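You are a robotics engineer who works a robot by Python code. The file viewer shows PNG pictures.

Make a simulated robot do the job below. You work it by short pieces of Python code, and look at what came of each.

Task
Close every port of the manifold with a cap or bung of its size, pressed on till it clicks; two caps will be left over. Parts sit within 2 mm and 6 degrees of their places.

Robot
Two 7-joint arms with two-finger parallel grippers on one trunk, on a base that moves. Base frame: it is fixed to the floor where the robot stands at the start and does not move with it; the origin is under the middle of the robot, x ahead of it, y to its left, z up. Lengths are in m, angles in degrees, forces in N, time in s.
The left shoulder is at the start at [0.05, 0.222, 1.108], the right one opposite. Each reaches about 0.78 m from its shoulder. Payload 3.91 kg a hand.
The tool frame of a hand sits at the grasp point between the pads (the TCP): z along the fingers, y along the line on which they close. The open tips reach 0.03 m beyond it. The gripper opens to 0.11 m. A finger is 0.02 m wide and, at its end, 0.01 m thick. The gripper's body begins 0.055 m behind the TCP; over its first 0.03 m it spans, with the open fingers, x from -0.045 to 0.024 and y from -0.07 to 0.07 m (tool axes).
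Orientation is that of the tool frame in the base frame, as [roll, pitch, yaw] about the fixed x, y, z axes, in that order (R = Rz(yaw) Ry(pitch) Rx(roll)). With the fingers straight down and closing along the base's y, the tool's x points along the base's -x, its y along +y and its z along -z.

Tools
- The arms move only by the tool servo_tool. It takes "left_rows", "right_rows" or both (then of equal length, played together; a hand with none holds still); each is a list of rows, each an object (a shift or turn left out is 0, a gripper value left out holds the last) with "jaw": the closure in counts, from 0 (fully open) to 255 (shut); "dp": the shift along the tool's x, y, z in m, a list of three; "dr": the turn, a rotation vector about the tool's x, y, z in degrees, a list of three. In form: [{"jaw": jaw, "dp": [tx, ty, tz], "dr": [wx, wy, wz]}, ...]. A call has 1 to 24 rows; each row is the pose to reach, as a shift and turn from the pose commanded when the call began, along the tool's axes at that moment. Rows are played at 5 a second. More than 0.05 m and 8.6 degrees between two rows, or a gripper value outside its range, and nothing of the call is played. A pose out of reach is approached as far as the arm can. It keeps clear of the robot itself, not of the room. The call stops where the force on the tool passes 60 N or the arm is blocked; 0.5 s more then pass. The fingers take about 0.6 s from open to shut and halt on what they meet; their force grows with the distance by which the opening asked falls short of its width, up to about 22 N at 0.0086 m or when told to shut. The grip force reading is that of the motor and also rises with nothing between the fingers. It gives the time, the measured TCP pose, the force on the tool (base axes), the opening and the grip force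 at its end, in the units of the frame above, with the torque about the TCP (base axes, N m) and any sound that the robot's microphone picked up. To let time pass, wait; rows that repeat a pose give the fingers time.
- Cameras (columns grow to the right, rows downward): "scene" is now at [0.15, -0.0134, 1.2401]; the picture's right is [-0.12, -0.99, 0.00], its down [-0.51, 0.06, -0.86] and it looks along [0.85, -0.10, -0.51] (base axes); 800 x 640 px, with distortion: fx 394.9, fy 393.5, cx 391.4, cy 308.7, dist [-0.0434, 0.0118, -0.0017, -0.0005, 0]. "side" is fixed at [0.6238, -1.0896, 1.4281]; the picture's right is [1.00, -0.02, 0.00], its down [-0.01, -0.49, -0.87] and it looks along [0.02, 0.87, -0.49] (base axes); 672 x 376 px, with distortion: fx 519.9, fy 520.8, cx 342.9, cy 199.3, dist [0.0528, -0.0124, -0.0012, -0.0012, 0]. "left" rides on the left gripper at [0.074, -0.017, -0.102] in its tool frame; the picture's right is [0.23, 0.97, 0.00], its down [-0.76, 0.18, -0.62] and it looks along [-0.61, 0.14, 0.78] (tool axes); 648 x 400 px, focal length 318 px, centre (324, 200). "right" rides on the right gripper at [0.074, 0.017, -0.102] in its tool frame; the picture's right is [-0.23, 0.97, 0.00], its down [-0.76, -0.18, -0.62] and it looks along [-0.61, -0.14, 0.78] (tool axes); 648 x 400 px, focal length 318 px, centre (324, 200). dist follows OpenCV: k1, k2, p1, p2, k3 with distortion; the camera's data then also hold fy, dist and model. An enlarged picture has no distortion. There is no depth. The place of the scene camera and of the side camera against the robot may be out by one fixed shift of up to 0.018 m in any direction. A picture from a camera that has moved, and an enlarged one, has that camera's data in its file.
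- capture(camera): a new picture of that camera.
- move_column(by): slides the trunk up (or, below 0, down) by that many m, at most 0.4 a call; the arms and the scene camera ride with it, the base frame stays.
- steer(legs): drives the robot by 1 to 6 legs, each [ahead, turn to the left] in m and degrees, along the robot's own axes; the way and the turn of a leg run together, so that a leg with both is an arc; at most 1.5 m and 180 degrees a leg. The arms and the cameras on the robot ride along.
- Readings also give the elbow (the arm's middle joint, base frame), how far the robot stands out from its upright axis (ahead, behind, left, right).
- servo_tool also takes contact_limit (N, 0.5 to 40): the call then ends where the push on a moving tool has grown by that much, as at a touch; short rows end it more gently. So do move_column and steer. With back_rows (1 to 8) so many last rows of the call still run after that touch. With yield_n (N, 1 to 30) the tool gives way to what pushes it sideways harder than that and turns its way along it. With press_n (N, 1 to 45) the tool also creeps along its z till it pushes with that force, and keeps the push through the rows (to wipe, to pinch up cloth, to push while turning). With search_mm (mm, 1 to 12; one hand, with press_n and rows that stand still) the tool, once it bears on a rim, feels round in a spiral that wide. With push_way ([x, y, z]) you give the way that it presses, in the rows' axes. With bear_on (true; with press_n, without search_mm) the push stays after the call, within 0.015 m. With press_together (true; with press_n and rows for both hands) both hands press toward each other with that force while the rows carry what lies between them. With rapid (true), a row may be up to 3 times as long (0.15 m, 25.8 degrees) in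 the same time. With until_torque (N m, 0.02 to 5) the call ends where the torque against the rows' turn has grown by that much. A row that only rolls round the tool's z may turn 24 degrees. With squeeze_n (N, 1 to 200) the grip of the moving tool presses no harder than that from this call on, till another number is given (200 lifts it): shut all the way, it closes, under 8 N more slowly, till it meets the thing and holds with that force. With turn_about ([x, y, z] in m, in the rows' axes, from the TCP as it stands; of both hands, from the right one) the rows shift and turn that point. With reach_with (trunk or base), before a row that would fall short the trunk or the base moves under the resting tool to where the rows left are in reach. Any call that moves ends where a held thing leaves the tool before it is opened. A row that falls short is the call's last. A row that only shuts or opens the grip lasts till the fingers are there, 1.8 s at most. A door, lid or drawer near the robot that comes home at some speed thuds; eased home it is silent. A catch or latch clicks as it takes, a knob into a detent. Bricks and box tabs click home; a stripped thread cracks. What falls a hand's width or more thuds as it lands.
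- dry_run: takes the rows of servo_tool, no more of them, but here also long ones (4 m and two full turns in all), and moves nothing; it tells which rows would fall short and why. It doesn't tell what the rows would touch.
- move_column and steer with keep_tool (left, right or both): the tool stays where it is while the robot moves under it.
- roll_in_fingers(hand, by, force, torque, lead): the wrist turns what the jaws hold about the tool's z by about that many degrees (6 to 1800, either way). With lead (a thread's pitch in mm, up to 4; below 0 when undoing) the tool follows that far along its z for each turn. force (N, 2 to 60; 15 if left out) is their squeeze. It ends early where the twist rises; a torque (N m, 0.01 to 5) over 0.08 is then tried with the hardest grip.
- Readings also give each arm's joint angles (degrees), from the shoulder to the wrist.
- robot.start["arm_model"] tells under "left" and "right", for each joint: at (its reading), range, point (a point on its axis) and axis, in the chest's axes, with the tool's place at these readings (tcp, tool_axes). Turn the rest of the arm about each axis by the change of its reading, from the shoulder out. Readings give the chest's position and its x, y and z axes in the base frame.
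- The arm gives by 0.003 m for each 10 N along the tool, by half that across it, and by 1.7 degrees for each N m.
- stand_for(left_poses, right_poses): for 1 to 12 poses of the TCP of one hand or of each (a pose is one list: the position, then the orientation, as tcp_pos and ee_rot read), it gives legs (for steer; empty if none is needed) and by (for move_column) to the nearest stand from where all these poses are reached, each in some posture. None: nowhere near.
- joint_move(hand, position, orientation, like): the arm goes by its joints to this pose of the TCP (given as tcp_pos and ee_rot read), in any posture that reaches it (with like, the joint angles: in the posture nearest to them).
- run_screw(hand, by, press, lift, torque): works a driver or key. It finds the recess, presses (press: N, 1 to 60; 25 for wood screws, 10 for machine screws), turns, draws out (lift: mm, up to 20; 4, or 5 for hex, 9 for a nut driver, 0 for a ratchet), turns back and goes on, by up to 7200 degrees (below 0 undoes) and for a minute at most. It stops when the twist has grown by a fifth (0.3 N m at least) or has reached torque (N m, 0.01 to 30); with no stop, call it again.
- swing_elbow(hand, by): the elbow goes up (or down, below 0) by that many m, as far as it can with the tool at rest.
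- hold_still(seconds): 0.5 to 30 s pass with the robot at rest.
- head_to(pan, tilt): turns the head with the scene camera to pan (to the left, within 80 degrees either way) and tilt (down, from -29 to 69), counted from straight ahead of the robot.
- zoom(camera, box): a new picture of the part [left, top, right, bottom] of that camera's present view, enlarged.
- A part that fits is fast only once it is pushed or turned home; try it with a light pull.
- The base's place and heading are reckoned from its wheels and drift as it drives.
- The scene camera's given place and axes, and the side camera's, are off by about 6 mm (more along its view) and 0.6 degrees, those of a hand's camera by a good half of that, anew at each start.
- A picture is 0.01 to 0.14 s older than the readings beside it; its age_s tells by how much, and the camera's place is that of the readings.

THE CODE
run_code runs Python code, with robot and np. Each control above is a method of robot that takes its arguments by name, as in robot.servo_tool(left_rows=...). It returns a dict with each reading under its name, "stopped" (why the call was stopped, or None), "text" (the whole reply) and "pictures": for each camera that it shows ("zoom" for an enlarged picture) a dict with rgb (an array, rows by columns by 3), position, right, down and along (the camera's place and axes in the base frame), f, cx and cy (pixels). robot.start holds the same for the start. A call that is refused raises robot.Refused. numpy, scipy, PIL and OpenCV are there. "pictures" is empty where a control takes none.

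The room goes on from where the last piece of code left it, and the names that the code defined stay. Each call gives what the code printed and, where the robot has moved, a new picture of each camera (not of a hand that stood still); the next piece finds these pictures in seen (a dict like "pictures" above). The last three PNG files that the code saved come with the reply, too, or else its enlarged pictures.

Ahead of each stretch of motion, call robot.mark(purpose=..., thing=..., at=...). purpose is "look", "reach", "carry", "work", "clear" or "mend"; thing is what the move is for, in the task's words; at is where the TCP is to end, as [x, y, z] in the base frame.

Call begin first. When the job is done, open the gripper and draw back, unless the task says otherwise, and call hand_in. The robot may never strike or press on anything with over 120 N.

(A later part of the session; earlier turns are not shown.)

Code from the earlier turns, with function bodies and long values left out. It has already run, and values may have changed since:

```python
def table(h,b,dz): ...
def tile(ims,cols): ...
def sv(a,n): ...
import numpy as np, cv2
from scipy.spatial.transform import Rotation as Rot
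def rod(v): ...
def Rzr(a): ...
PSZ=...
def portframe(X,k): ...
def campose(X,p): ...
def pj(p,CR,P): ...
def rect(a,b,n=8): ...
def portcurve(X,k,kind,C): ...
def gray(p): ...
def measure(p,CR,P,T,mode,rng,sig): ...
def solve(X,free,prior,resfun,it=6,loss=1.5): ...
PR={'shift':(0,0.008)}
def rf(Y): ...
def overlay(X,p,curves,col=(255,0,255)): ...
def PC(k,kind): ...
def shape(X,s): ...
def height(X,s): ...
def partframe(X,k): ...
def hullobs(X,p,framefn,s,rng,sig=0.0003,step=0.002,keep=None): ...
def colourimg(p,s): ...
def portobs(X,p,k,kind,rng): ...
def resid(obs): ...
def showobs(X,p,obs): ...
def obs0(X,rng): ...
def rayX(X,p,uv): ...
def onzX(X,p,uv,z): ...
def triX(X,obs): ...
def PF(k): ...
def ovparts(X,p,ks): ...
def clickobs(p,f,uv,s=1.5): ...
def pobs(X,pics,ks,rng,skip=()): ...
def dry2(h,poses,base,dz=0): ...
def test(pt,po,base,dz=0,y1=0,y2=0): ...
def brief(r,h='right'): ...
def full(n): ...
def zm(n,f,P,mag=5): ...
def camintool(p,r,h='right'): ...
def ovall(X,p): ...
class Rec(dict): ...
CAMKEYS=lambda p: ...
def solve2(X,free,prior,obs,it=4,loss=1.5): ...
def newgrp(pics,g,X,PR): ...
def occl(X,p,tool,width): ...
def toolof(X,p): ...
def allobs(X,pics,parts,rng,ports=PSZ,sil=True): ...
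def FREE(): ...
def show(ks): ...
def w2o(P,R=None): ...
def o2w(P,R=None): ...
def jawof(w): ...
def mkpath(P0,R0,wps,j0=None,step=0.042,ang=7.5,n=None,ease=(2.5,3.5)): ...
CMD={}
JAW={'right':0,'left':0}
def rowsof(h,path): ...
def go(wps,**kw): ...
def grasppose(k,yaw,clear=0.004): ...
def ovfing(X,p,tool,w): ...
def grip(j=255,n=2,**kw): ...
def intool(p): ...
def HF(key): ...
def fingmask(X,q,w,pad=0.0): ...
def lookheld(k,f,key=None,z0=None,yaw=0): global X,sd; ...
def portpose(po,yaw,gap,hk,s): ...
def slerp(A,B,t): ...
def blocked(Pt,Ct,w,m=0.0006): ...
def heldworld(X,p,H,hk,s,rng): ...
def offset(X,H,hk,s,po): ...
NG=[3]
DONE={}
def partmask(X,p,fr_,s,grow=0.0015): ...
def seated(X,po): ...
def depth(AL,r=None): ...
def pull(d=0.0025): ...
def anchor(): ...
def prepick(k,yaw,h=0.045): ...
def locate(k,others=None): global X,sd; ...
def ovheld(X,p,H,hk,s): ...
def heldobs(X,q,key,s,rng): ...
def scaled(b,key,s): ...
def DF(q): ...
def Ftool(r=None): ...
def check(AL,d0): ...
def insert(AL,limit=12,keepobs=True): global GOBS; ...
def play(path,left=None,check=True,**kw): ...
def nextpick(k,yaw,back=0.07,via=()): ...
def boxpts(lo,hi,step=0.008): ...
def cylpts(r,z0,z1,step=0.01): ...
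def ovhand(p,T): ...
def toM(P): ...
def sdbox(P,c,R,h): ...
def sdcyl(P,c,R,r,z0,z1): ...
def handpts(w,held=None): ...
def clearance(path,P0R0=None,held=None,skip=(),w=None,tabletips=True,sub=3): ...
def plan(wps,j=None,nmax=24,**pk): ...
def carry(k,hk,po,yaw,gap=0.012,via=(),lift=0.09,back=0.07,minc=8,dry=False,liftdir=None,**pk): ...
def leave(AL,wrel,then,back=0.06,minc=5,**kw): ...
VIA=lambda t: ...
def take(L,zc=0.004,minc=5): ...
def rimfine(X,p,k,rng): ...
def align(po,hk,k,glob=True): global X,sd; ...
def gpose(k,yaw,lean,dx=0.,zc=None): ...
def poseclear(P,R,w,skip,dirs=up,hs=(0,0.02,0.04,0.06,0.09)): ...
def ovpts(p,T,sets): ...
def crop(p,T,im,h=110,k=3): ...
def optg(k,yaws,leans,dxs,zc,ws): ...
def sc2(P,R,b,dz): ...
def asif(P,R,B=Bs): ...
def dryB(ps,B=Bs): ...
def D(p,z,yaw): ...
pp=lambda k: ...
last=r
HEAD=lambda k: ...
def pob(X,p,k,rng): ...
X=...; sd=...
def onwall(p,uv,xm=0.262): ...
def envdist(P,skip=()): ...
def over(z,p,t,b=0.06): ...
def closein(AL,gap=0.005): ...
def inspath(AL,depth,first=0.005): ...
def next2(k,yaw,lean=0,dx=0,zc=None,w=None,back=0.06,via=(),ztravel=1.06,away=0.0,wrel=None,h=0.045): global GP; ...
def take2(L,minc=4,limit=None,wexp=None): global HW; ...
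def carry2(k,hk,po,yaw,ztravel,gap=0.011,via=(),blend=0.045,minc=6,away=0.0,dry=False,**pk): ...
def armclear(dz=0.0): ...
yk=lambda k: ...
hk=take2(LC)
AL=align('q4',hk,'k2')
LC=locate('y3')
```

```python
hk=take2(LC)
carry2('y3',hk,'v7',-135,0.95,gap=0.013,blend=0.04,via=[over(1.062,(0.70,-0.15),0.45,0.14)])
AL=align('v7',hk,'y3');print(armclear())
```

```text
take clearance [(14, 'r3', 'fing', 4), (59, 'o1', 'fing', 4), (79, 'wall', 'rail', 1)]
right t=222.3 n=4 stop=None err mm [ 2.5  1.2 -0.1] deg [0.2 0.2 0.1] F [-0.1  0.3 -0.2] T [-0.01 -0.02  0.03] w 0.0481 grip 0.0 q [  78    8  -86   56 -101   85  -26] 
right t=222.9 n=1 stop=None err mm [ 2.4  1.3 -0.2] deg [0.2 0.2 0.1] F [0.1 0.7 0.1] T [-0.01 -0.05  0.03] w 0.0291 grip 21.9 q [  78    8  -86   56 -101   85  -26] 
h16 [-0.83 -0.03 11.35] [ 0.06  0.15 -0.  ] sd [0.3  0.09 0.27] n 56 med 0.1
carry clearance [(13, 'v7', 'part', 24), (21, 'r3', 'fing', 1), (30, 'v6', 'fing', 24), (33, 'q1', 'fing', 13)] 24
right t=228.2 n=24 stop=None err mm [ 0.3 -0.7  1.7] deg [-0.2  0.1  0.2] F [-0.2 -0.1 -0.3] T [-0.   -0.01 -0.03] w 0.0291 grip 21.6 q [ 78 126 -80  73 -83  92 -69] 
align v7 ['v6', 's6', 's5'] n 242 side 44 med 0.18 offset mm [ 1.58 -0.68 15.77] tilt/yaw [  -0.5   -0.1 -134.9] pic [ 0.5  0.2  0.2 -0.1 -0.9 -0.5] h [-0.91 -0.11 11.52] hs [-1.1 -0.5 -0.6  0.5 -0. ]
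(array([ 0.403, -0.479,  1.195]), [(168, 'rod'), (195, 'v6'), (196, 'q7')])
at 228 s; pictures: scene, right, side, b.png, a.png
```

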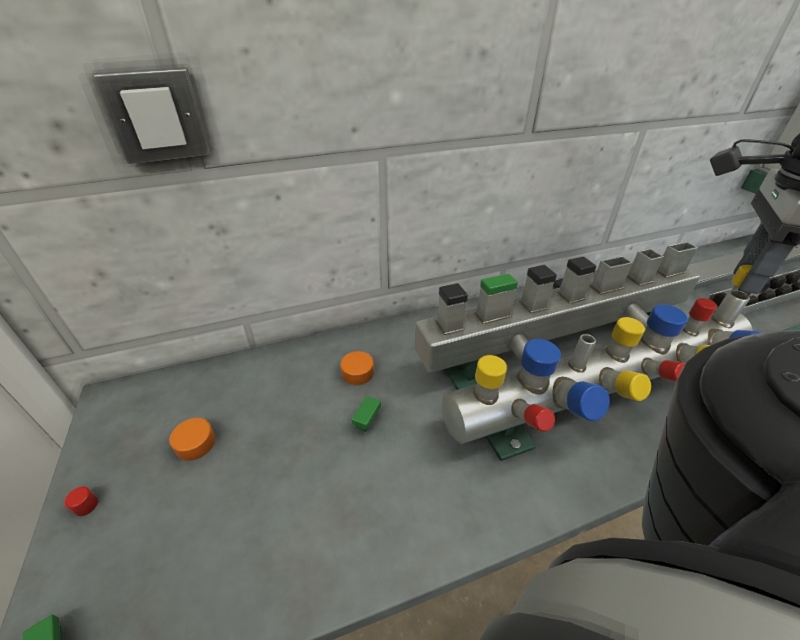

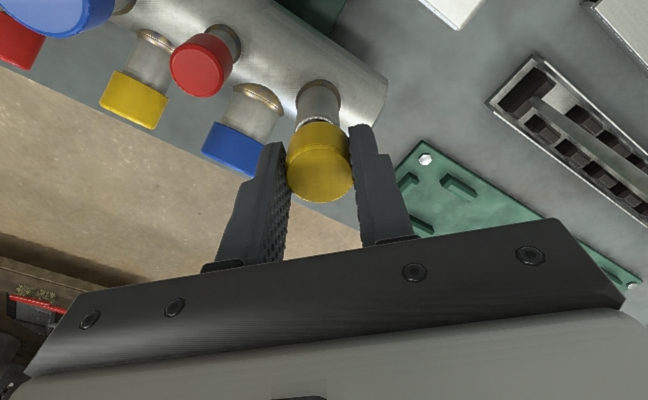

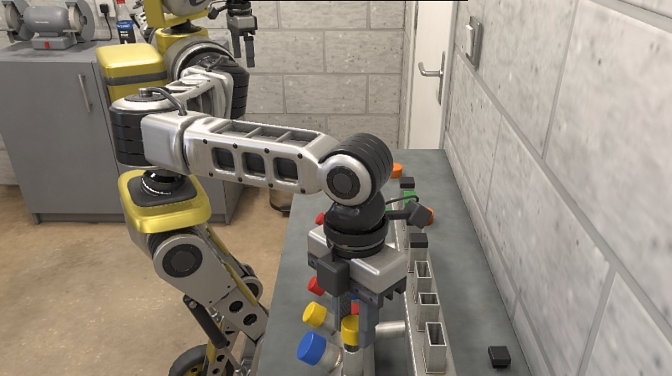

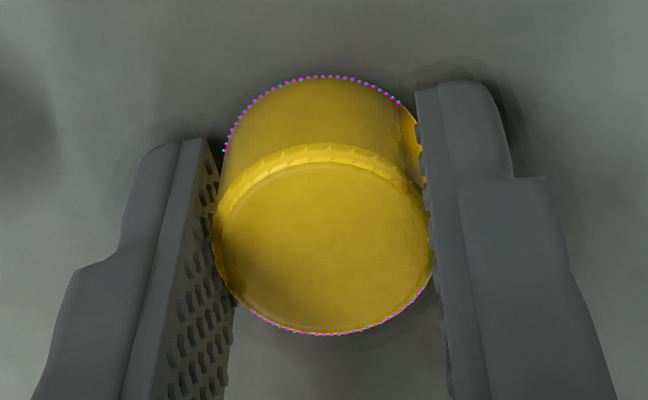

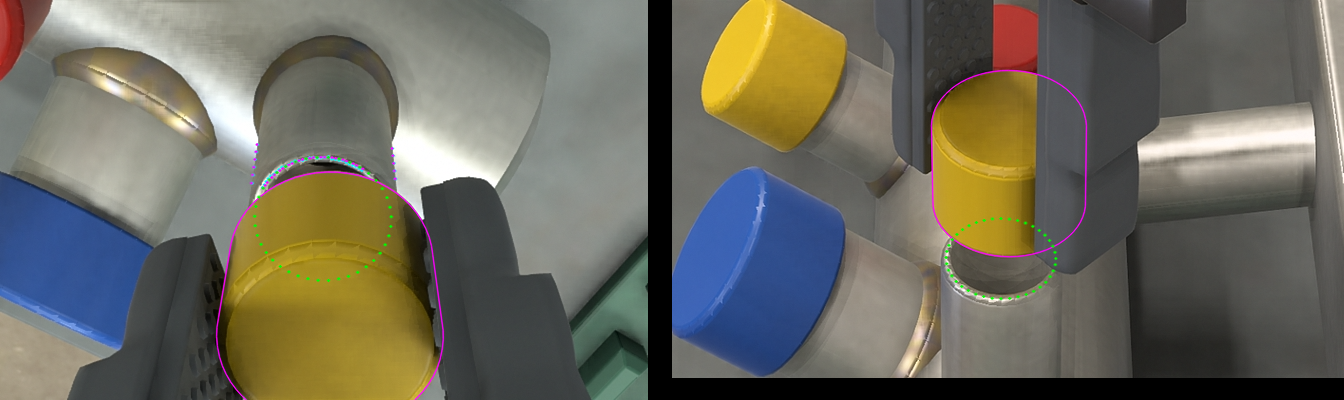

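```python
def maxstep(path):
    Ps=np.array([CMD['right'][0]]+[p[0] for p in path]);Rs=[CMD['right'][1]]+[p[1] for p in path]
    return np.linalg.norm(np.diff(Ps,axis=0),axis=1).max(),max(np.degrees(np.linalg.norm(Rot.from_matrix(a.T@b).as_rotvec())) for a,b in zip(Rs,Rs[1:]))
def plan(wps,j=None,nmax=24,**pk):
    j=JAW['right'] if j is None else j;W=[(*w2o(P,R),jj,b) for P,R,jj,b in wps];path=mkpath(*CMD['right'],W,j,**pk)
    if len(path)>nmax:
        for e in((2,3),(1.5,2.5),(1.2,2),(1,1.5)):
            path=mkpath(*CMD['right'],W,j,n=nmax,ease=e);m=maxstep(path)
            if m[0]<0.0492 and m[1]<8.4: break
        else: raise RuntimeError('too long %s'%(m,))
    return path
insert(AL)
next2('r3',-120,0,0,0.004,back=0.06,ztravel=0.975,via=[over(1.058,(0.685,-0.15),0.5,0.14)])
LC=locate('r3');print(armclear())
```

```text
right t=230.8 n=9 stop=contact(row 9) err mm [0.9 1.1 7.7] deg [-0.1 -0.4  0.1] F [ 0.3  3.6 -0.2] T [ 0.1  -0.07 -0.  ] w 0.0291 grip 21.7 q [ 80 127 -86  75 -83  87 -69] snap
depth [18.3  1.4 -0.3] heard snap
right t=231.3 n=2 stop=None err mm [ 1.   1.  -2.3] deg [ 0.1 -0.2 -0. ] F [1.4 6.2 3.2] T [-0.04  0.11  0.06] w 0.0291 grip 21.9 q [ 80 127 -86  75 -83  87 -69] 
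pull 3.2 [18.3  1.4 -0.1]
leave clearance [(6, 'v7', 'fing', 2), (14, 's6', 'fing', 1), (24, 'v6', 'fing', 3), (28, 'r3', 'fing', 24), (31, 'tube', 'fing', 1)] 24
right t=237.7 n=24 stop=None err mm [2.4 0.4 1. ] deg [ 0.1  0.1 -0.2] F [-0.4  0.3 -0.1] T [-0.03  0.01 -0.01] w 0.0427 grip 0.1 q [ 82   9 -85  70 -99  91  28] 
locate r3 with ['o1'] n 43 med 0.17 moved mm [-0.1  0.2  0. ] pic [-0.  -0.  -0.6 -0.1  0.1 -0. ] hand-cmd [ 0.1 -2.   2.6]
(array([ 0.701, -0.078,  1.115]), [(134, 'q1'), (136, 'v1'), (150, 'switch')])
at 238 s; pictures: scene, right, side, a.png
```

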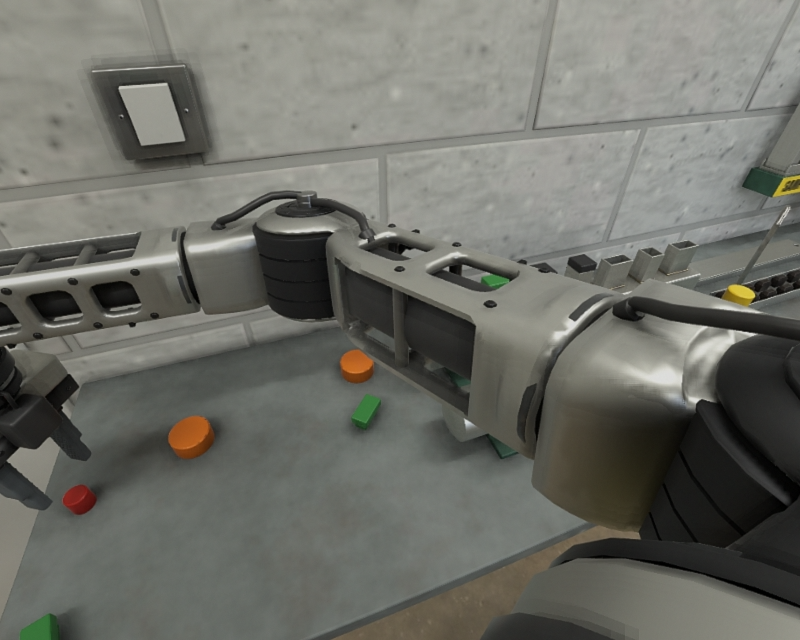

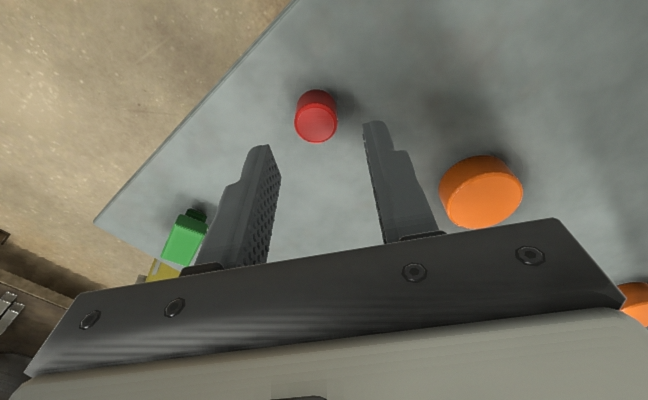

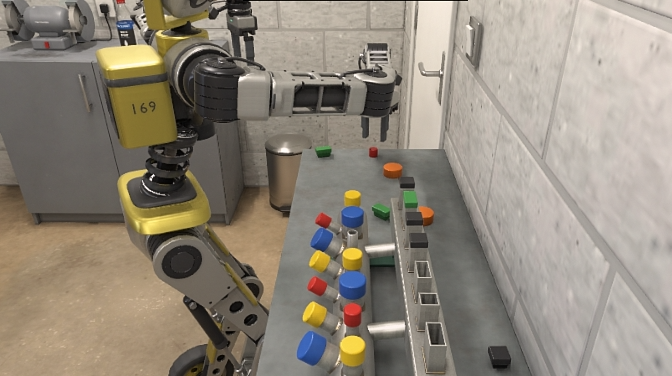

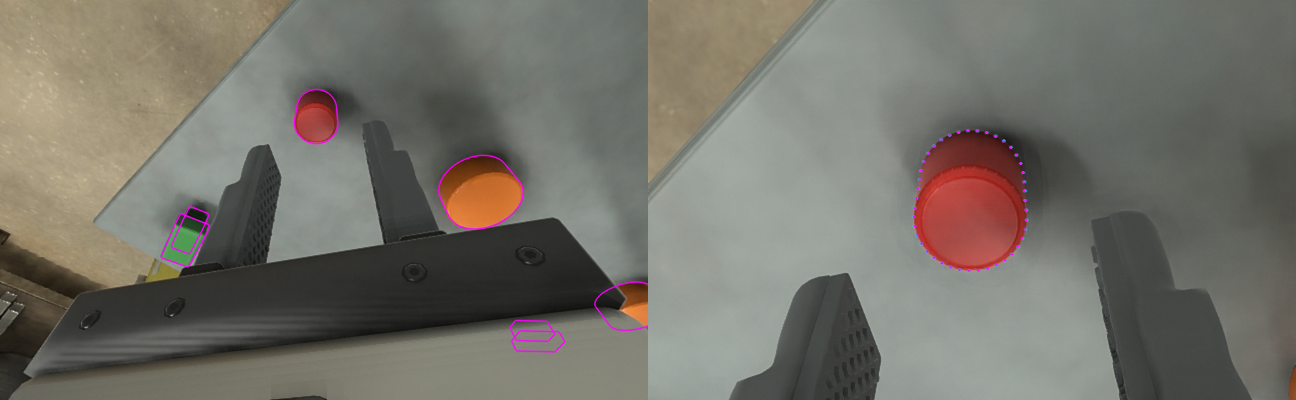

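```python
hk=take2(LC)
carry2('r3',hk,'v3',-140,0.95,gap=0.013,blend=0.04,via=[over(1.062,(0.685,-0.16),0.55,0.12)])
AL=align('v3',hk,'r3');print(armclear())
```

```text
take clearance [(65, 'o1', 'fing', 4), (76, 'g1', 'fing', 4), (128, 'wall', 'cam', 1)]
right t=238.8 n=4 stop=None err mm [-0.2  2.6 -1.1] deg [-0.  -0.2 -0. ] F [-0.7 -0.5 -1.2] T [ 0.09 -0.03 -0.03] w 0.0425 grip 0.5 q [  78    7  -88   67 -102   86   26] 
right t=239.7 n=1 stop=None err mm [-0.   2.6 -1.2] deg [ 0.  -0.1 -0. ] F [-0.7 -0.5  0.6] T [-0.03 -0.01 -0.  ] w 0.0229 grip 21.8 q [  78    7  -88   67 -102   86   26] 
h17 [-1.97 -0.05  9.34] [ 0.06  0.55 -0.  ] sd [0.38 0.1  0.38] n 41 med 0.12
carry clearance [(13, 'v3', 'part', 21), (22, 'v2', 'fing', 21), (29, 'v4', 'fing', 21), (43, 's2', 'fing', 21)] 21
right t=244.3 n=21 stop=None err mm [-0.3  1.4 -0. ] deg [-0.  -0.3  0.2] F [-0.6 -0.1 -0.3] T [-0.04 -0.    0.03] w 0.0229 grip 21.8 q [ 78 128 -74 127 -81  91 -11] 
align v3 ['q4', 'v2', 'v1', 'v4', 's2', 's1', 's3'] n 289 side 43 med 0.15 offset mm [ 0.21  0.63 14.21] tilt/yaw [  -0.7   -0.1 -139.8] pic [ 0.1  0.3  1.  -0.3 -0.6 -0.3] h [-1.85 -0.09  9.17] hs [-1.2 -0.5 -0.6  0.5 -0. ]
(array([ 0.39 , -0.478,  1.199]), [(181, 'q3'), (185, 'q2'), (187, 'q4')])
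at 244 s; pictures: scene, right, side, b.png, a.png
```

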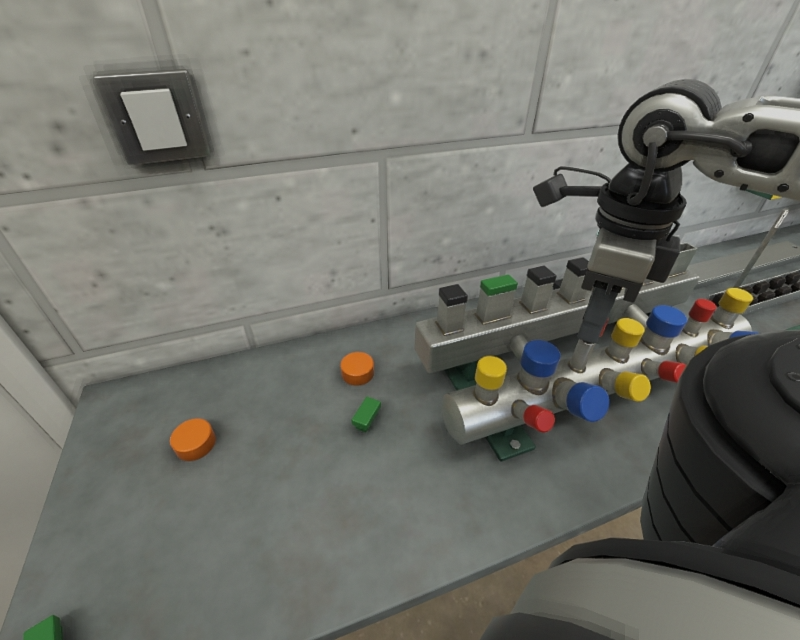

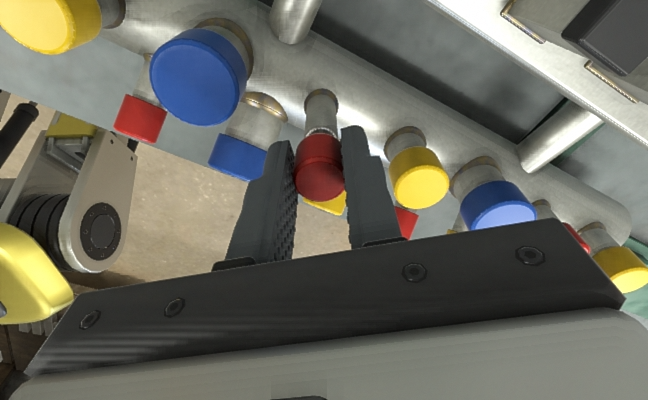

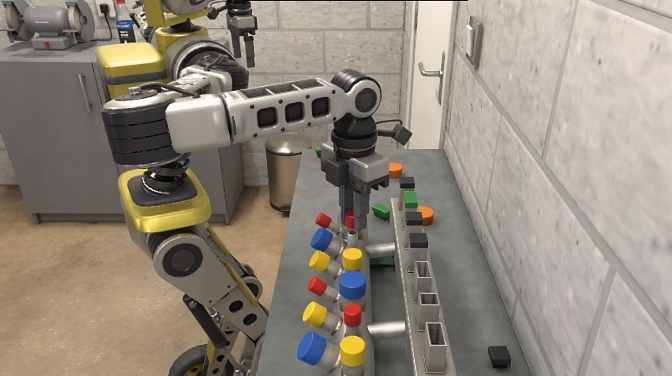

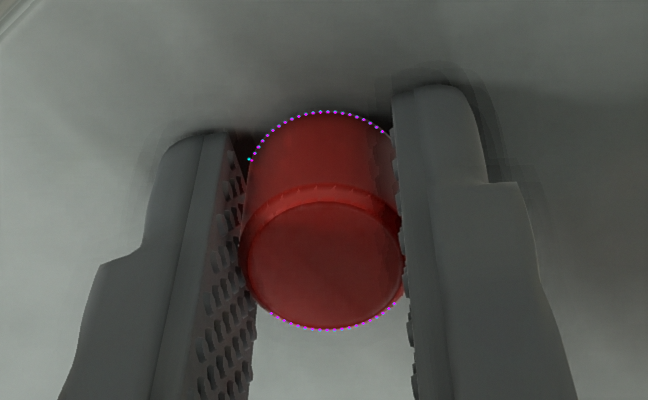

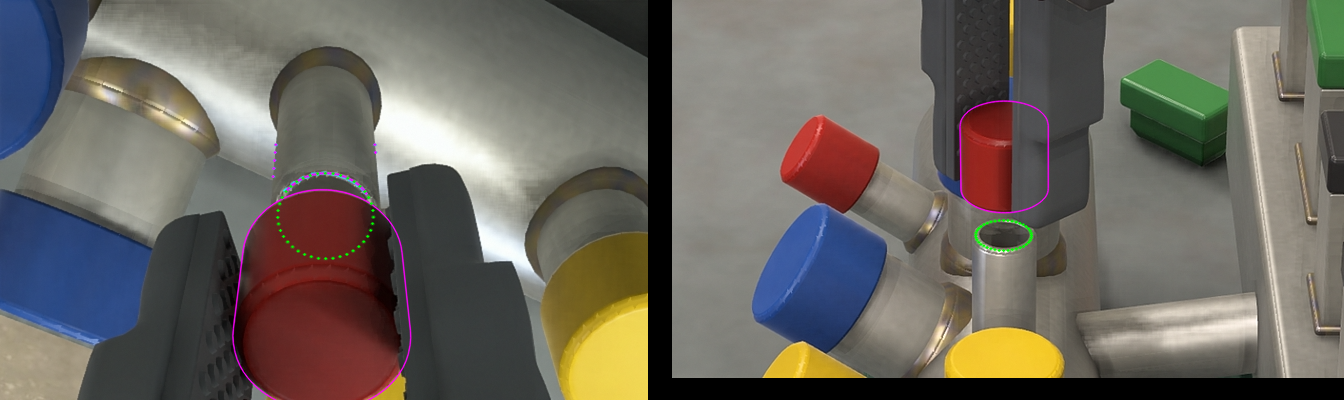

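```python
insert(AL)
print(yk('g1'))
next2('g1',yk('g1')-270,0,0,0.016,w=0.039,back=0.06,ztravel=0.985,via=[over(1.058,(0.675,-0.15),0.5,0.14)])
LC=locate('g1');print(armclear())
```

```text
right t=246.8 n=9 stop=contact(row 9) err mm [-0.4  1.6  7.7] deg [ 0.3 -0.4  0.2] F [ 3.  -1.4 -0.2] T [ 0.13  0.03 -0.02] w 0.0229 grip 21.9 q [ 77 128 -81 128 -85  84 -12] snap
depth [18.3  0.7 -1.5] heard snap
right t=247.5 n=2 stop=None err mm [-0.2  1.5 -2.2] deg [ 0.4 -0.  -0.2] F [ 1.7 -1.   5.5] T [ 0.13  0.23 -0.08] w 0.0229 grip 21.8 q [ 77 128 -81 128 -84  85 -11] 
pull 5.5 [18.3  0.9 -1.3]
105.05194050297352
leave clearance [(7, 'v3', 'fing', 2), (14, 'v2', 'fing', 1), (15, 's2', 'fing', 1), (21, 'v4', 'fing', 1), (29, 'tube', 'fing', 1)] 23
right t=253.1 n=23 stop=None err mm [ 0.9 -1.5 -2.9] deg [-0.2  0.1  0.1] F [0.2 0.5 0.9] T [ 0.02 -0.01 -0.01] w 0.0389 grip 0.0 q [ 81   6 -86  94 -99  94  99] 
locate g1 with [] n 54 med 0.19 moved mm [-0.1  0.1  2.2] pic [ 0.6 -0.6  0.1 -0.3 -0.2  0.1] hand-cmd [-0.3 -1.9  0.2]
(array([ 0.693, -0.061,  1.114]), [(144, 'v1'), (149, 'q1'), (165, 'sqtube')])
at 253 s; pictures: scene, right, side, a.png
```

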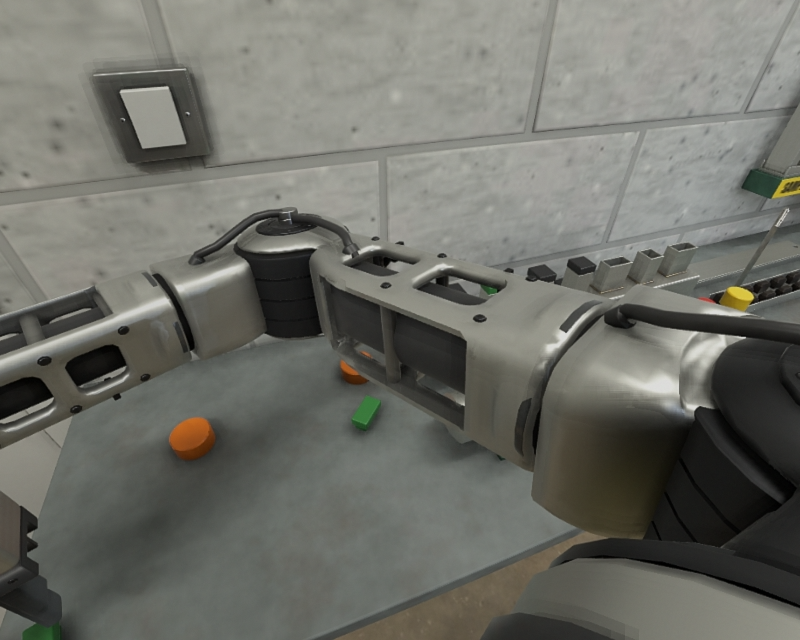

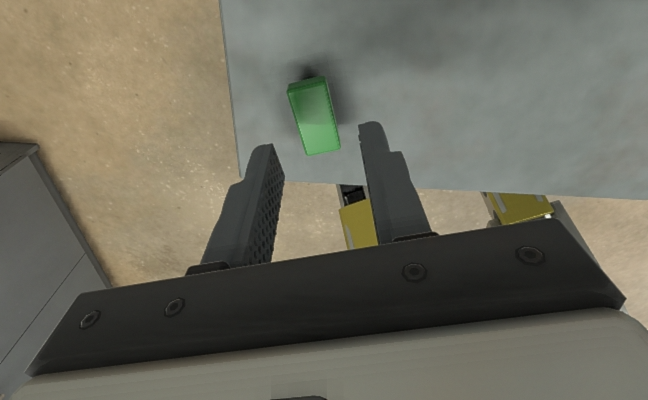

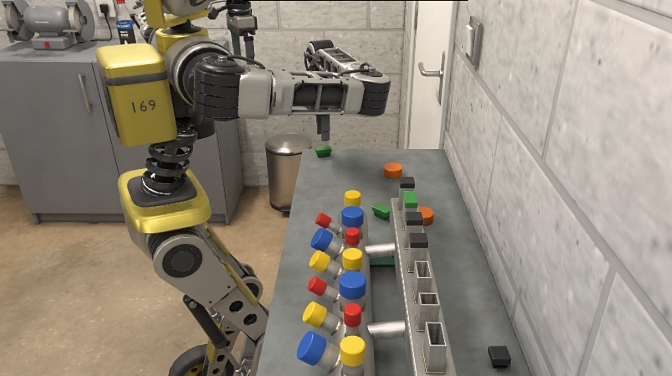

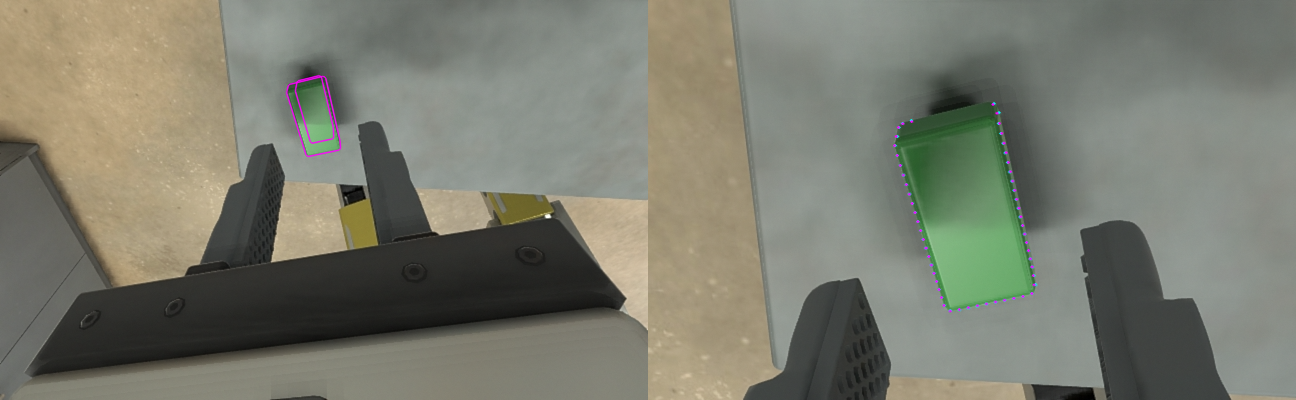

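```python
hk=take2(LC,wexp=0.021)
carry2('g1',hk,'q7',180,0.95,gap=0.014,blend=0.04,via=[over(1.085,(0.68,-0.17),0.45,0.14)])
AL=align('q7',hk,'g1');AL['w']=HW;print(armclear())
sv(tile([AL['sc']['rgb'][120:520,76:724],AL['sz']['rgb']],2),'c.png')
```

```text
take clearance [(152, 'o1', 'rail', 4), (240, 'wall', 'cam', 1), (265, 'switch', 'cam', 1)]
right t=254.3 n=4 stop=None err mm [0.8 0.  0.9] deg [-0.2  0.1  0.1] F [ 0.9 -1.   0.3] T [ 0.02 -0.01  0.01] w 0.0389 grip 0.1 q [  77    5  -90   91 -103   90   97] 
right t=254.9 n=1 stop=None err mm [1.  0.  0.5] deg [-0.2  0.1  0.1] F [-0.  -0.7 -0.1] T [0.01 0.   0.02] w 0.0211 grip 21.7 q [  77    5  -90   91 -103   90   97] 
h18 [-1.16 -0.01 21.64] [  0.01   0.18 -90.09] sd [0.19 0.1  0.34] n 41 med 0.12
carry clearance [(14, 'q7', 'part', 24), (36, 'q4', 'part', 18), (36, 'q6', 'part', 24), (39, 'q3', 'part', 16)] 24
right t=260.1 n=24 stop=None err mm [-1.6  0.9 -0.6] deg [ 0.4  0.1 -0.1] F [-1.  -0.5  0.8] T [ 0.01 -0.01 -0.02] w 0.0211 grip 21.6 q [ 60 106 -59  47 -85  97  62] 
align q7 ['v7', 'v6', 's6', 's5'] n 260 side 36 med 0.13 offset mm [-0.84  2.03 13.13] tilt/yaw [  0.   -0.3 180. ] pic [-0.2  0.8  0.2  0.3  0.1  0. ] h [-1.5   0.04 21.91] hs [-1.2 -0.5 -0.6  0.5  0.1]
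(array([ 0.507, -0.467,  1.206]), [(126, 'wall'), (185, 'rod'), (195, 'v5')])
at 260 s; pictures: scene, right, side, b.png, a.png, c.png
```

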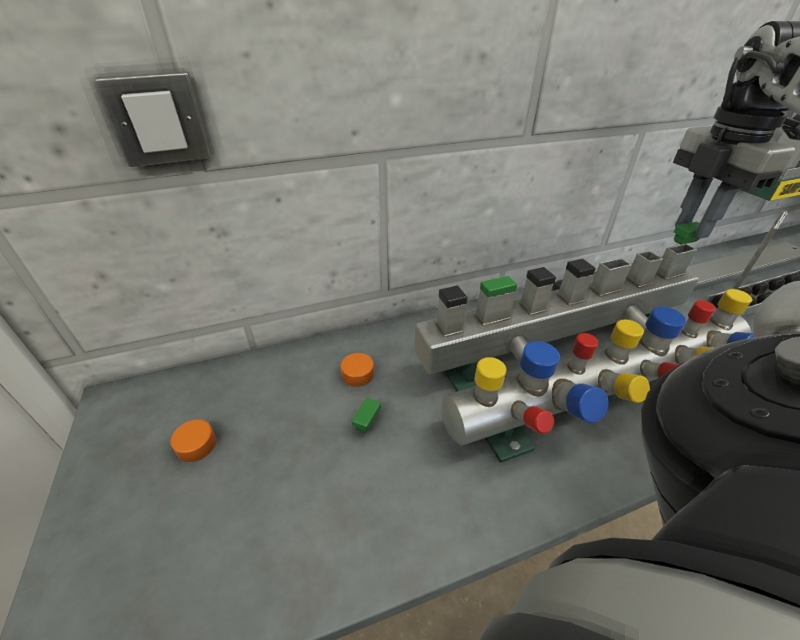

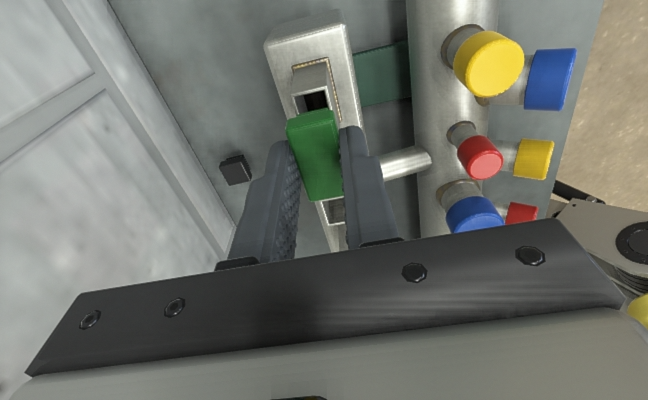

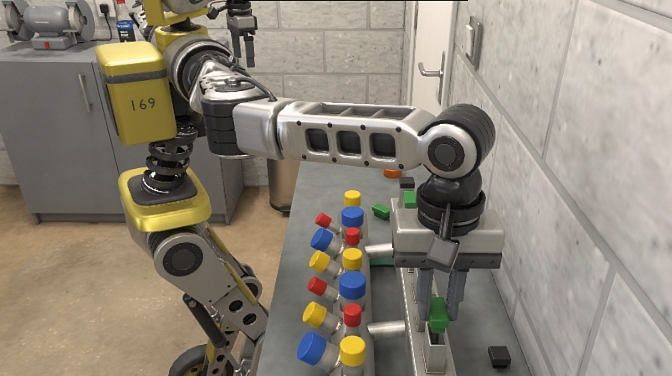

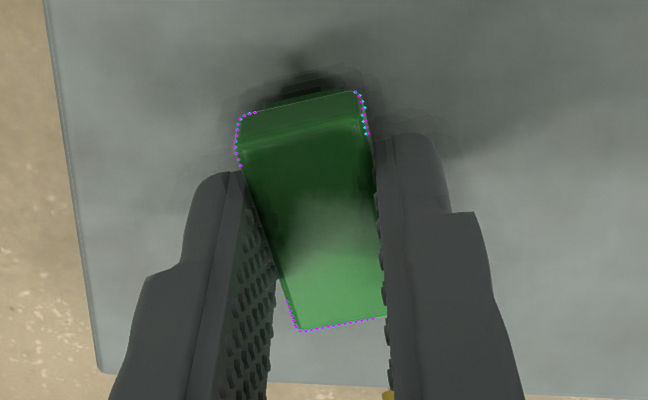

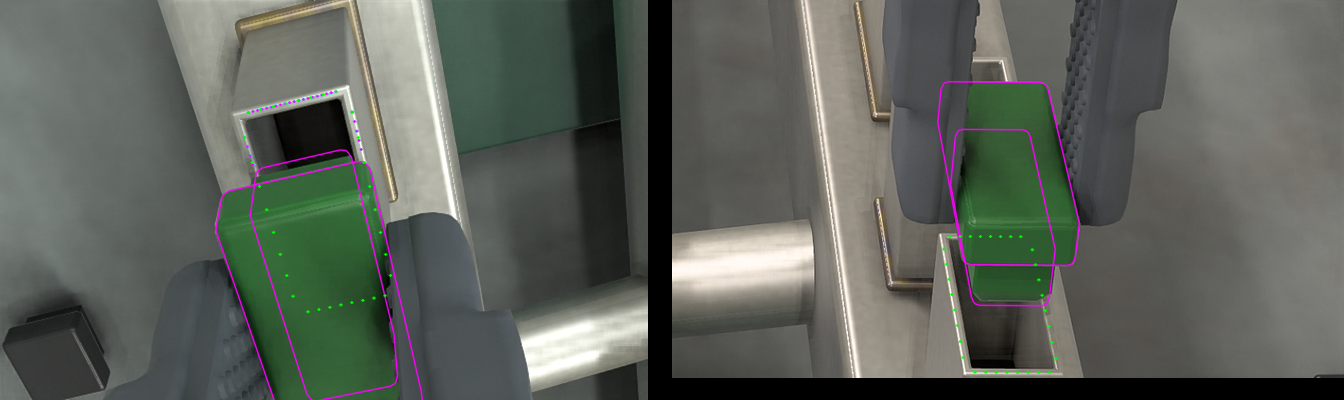

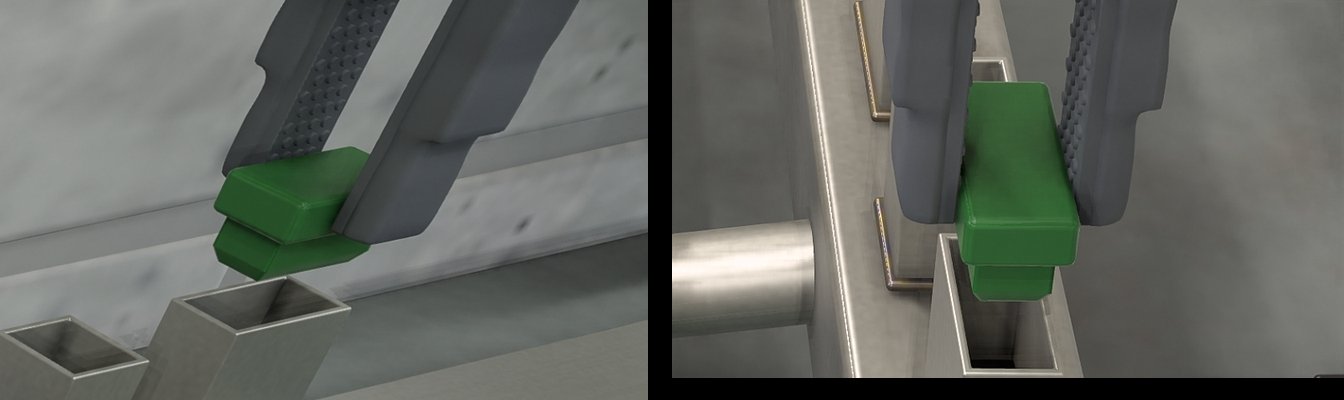

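```python
def withscene(AL):
    global X,sd
    sc=AL['sc'];NG[0]+=1;g='a%d'%NG[0];newgrp([sc],g,X,PR);H=AL['H'];hk=AL['hk'];s=AL['s'];T=toolof(X,H);hp,hR=HF(hk)(X)
    sc['mask']=occl(X,sc,T,last['right_gripper_width'])|partmask(X,sc,(T[0]+T[1]@hp,T[1]@hR),s,0.001);op=[q for q in PSZ if q not in DONE];s2={k:v for k,v in sc.items() if k!='mask'}
    for i,rng in enumerate((0.003,0.002,0.002,0.001)):
        ob=[rimfine(X,sc,q,rng) for q in op]
        if i>1: ob.append(heldworld(X,s2,H,hk,s,rng))
        ob=[o for o in ob if o];X,sd,r_=solve2(X,['pic'+g]+(['pic'+H['grp'],hk] if i>1 else []),PR,ob+(AL['ob'] if i>1 else []))
    AL['o'],AL['an']=offset(X,H,hk,s,AL['po']);print('with scene',[len(o['tg']) for o in ob],np.round(AL['o']*1000,2),np.round(AL['an'],1),np.round(X[hk][:3]*1000,2))
    sv(overlay(X,dict(sc,rgb=ovheld(X,sc,H,hk,s)),[PC(q,'rim') for q in op],(0,255,0))[120:520,76:724],'c.png')
withscene(AL)
```

```text
with scene [59, 49, 30] [-0.79  2.05 13.14] [ -0.   -0.3 179.9] [-1.53  0.02 21.95]
at 260 s; pictures: c.png
```

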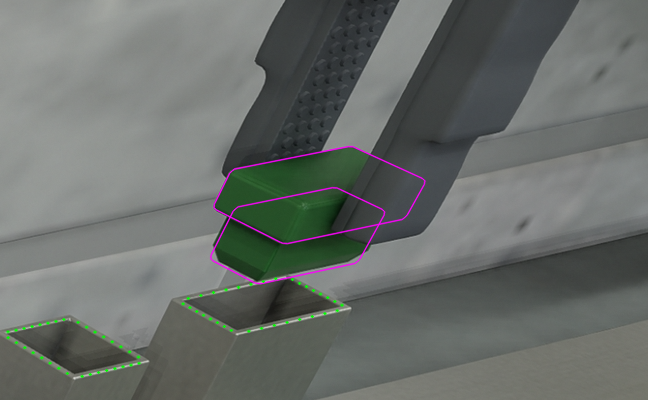

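```python
insert(AL)
print(yk('k4'));optg('k4',[-1.5,0],[0],(0.004,0.005,0.006),0.0165,0.040)
next2('k4',-0.5,0,0.005,0.0165,w=0.041,back=0.055,ztravel=1.06,away=0.005,via=[over(1.075,(0.815,-0.57),0.95,0.025)])
LC=locate('k4');print(armclear())
```

```text
right t=262.3 n=7 stop=contact(row 7) err mm [0.2 1.8 6.8] deg [-0.  -0.5 -0.1] F [-1.1 -2.4 -0.7] T [0.12 0.06 0.01] w 0.0211 grip 22.2 q [ 61 107 -66  49 -81  92  62] snap
depth [13.2 -1.8 -0. ] heard snap
right t=262.7 n=2 stop=None err mm [ 0.3  1.7 -2.3] deg [ 0.1 -0.2 -0.1] F [-4.3 -1.   6.6] T [0.12 0.02 0.08] w 0.0211 grip 22.2 q [ 61 107 -66  48 -81  92  62] 
pull 6.6 [13.2 -1.7 -0.2]
-0.06739339244278865
    k4 (0, 0, 0.006, [(8.5, 'q5', 'cam'), (8.8, 'wall', 'box')])
    k4 (-1.5, 0, 0.006, [(8.3, 'q5', 'cam'), (9.2, 'wall', 'box')])
    k4 (-1.5, 0, 0.005, [(8.2, 'wall', 'box'), (9.0, 'q5', 'cam')])
    k4 (0, 0, 0.005, [(7.8, 'wall', 'box'), (9.2, 'q5', 'cam')])
    k4 (-1.5, 0, 0.004, [(7.2, 'wall', 'box'), (9.8, 'q5', 'cam')])
    k4 (0, 0, 0.004, [(6.8, 'wall', 'box'), (10.0, 'q5', 'cam')])
leave clearance [(6, 'q7', 'fing', 1), (13, 'wall', 'box', 18), (37, 'k4', 'fing', 21), (43, 'q5', 'cam', 21), (43, 'q6', 'fing', 1)] 21
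right t=268.4 n=21 stop=None err mm [0.4 1.3 0.2] deg [0.2 0.1 0.1] F [ 0.8  0.3 -0.8] T [-0.   -0.04 -0.  ] w 0.0411 grip 0.1 q [ 29  86 -29  44 -93  88 163] 
locate k4 with [] n 43 med 0.49 moved mm [ 0.1 -0.  -1.6] pic [-0.8  0.2  1.   0.1  0.1 -0. ] hand-cmd [ 0.1 -0.3  1.6]
(array([ 0.583, -0.438,  1.142]), [(19, 'wall'), (90, 'q4'), (95, 'q5')])
at 268 s; pictures: scene, right, side, a.png
```

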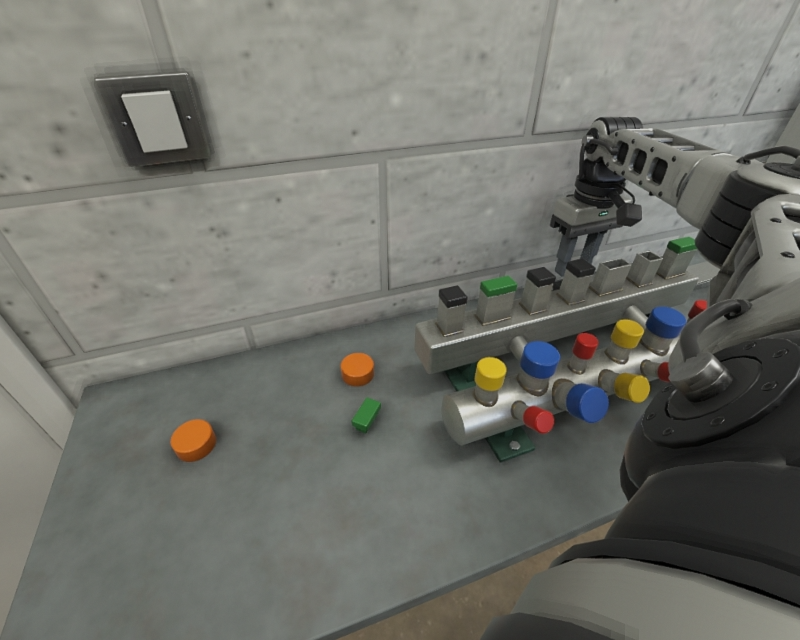

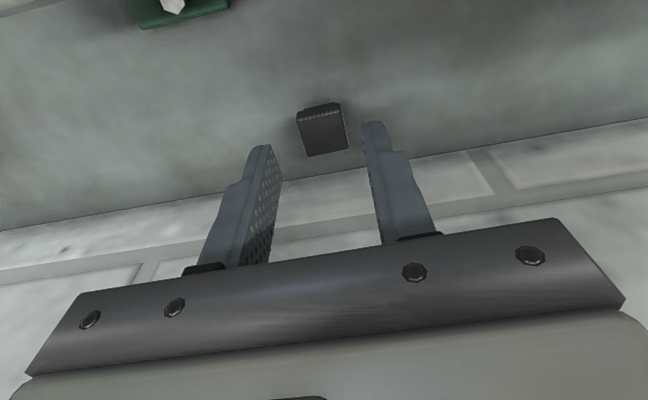

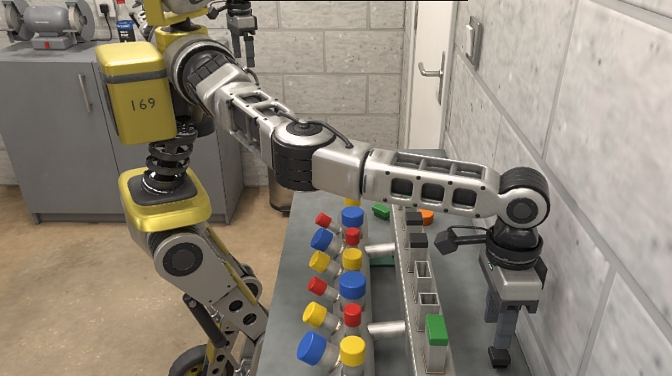

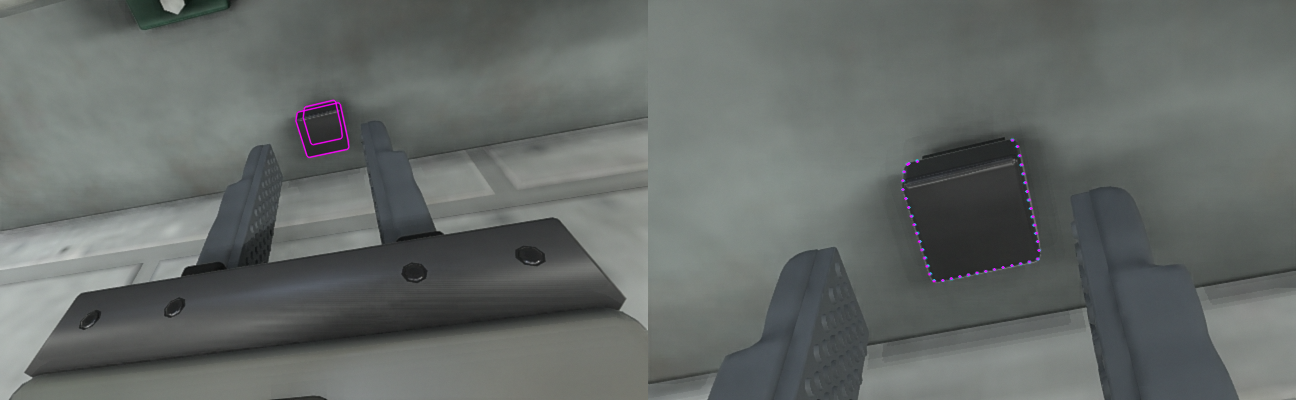

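```python
hk=take2(LC,limit=5);print(armclear())
carry2('k4',hk,'q6',90,1.08,gap=0.013,blend=0.035,away=0.006,minc=6)
AL=align('q6',hk,'k4');withscene(AL)
```

```text
take clearance [(8, 'wall', 'box', 4), (9, 'q5', 'cam', 4), (20, 'q6', 'cam', 4)]
right t=270.6 n=4 stop=None err mm [ 0.4 -0.1  2. ] deg [ 0.  -0.2 -0.2] F [ 0.1 -0.3 -0.4] T [-0.   -0.02  0.02] w 0.0411 grip 0.0 q [ 28  81 -30  40 -94  83 162] 
right t=271.2 n=1 stop=None err mm [ 0.4 -0.1  2. ] deg [ 0.  -0.2 -0.2] F [-0.7 -0.2  0.4] T [ 0.03 -0.01 -0.  ] w 0.0260 grip 21.9 q [ 28  81 -30  40 -94  83 162] 
h19 [-5.81 -0.04 22.27] [ 0.05  0.26 -0.19] sd [0.34 0.12 0.51] n 28 med 0.13
(array([ 0.593, -0.426,  1.123]), [(16, 'wall'), (57, 'q4'), (60, 'q5')])
carry clearance [(8, 'wall', 'box', 1), (9, 'q5', 'cam', 1), (13, 'q6', 'part', 20), (33, 'q7', 'fing', 20)] 20
right t=275.6 n=20 stop=None err mm [-3.3  1.9  0.9] deg [-0.3 -0.3 -0.2] F [ 0.9 -0.1 -0.2] T [-0.01 -0.02  0.01] w 0.0260 grip 22.2 q [ 60 114 -63  69 -78  93  77] 
align q6 ['q5', 'v6', 'v5', 's5', 's4'] n 251 side 26 med 0.12 offset mm [-1.83 -0.18 15.49] tilt/yaw [-0.2  0.3 90. ] pic [-0.4  0.6 -0.3 -0.4 -0.5 -0.1] h [-5.06  0.13 20.95] hs [-1.2 -0.5 -0.6  0.3  0.1]
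with scene [43, 63, 30] [-1.78 -0.02 15.29] [-0.2  0.6 89.9] [-5.33  0.08 21.22]
at 276 s; pictures: scene, right, side, b.png, a.png, c.png
```

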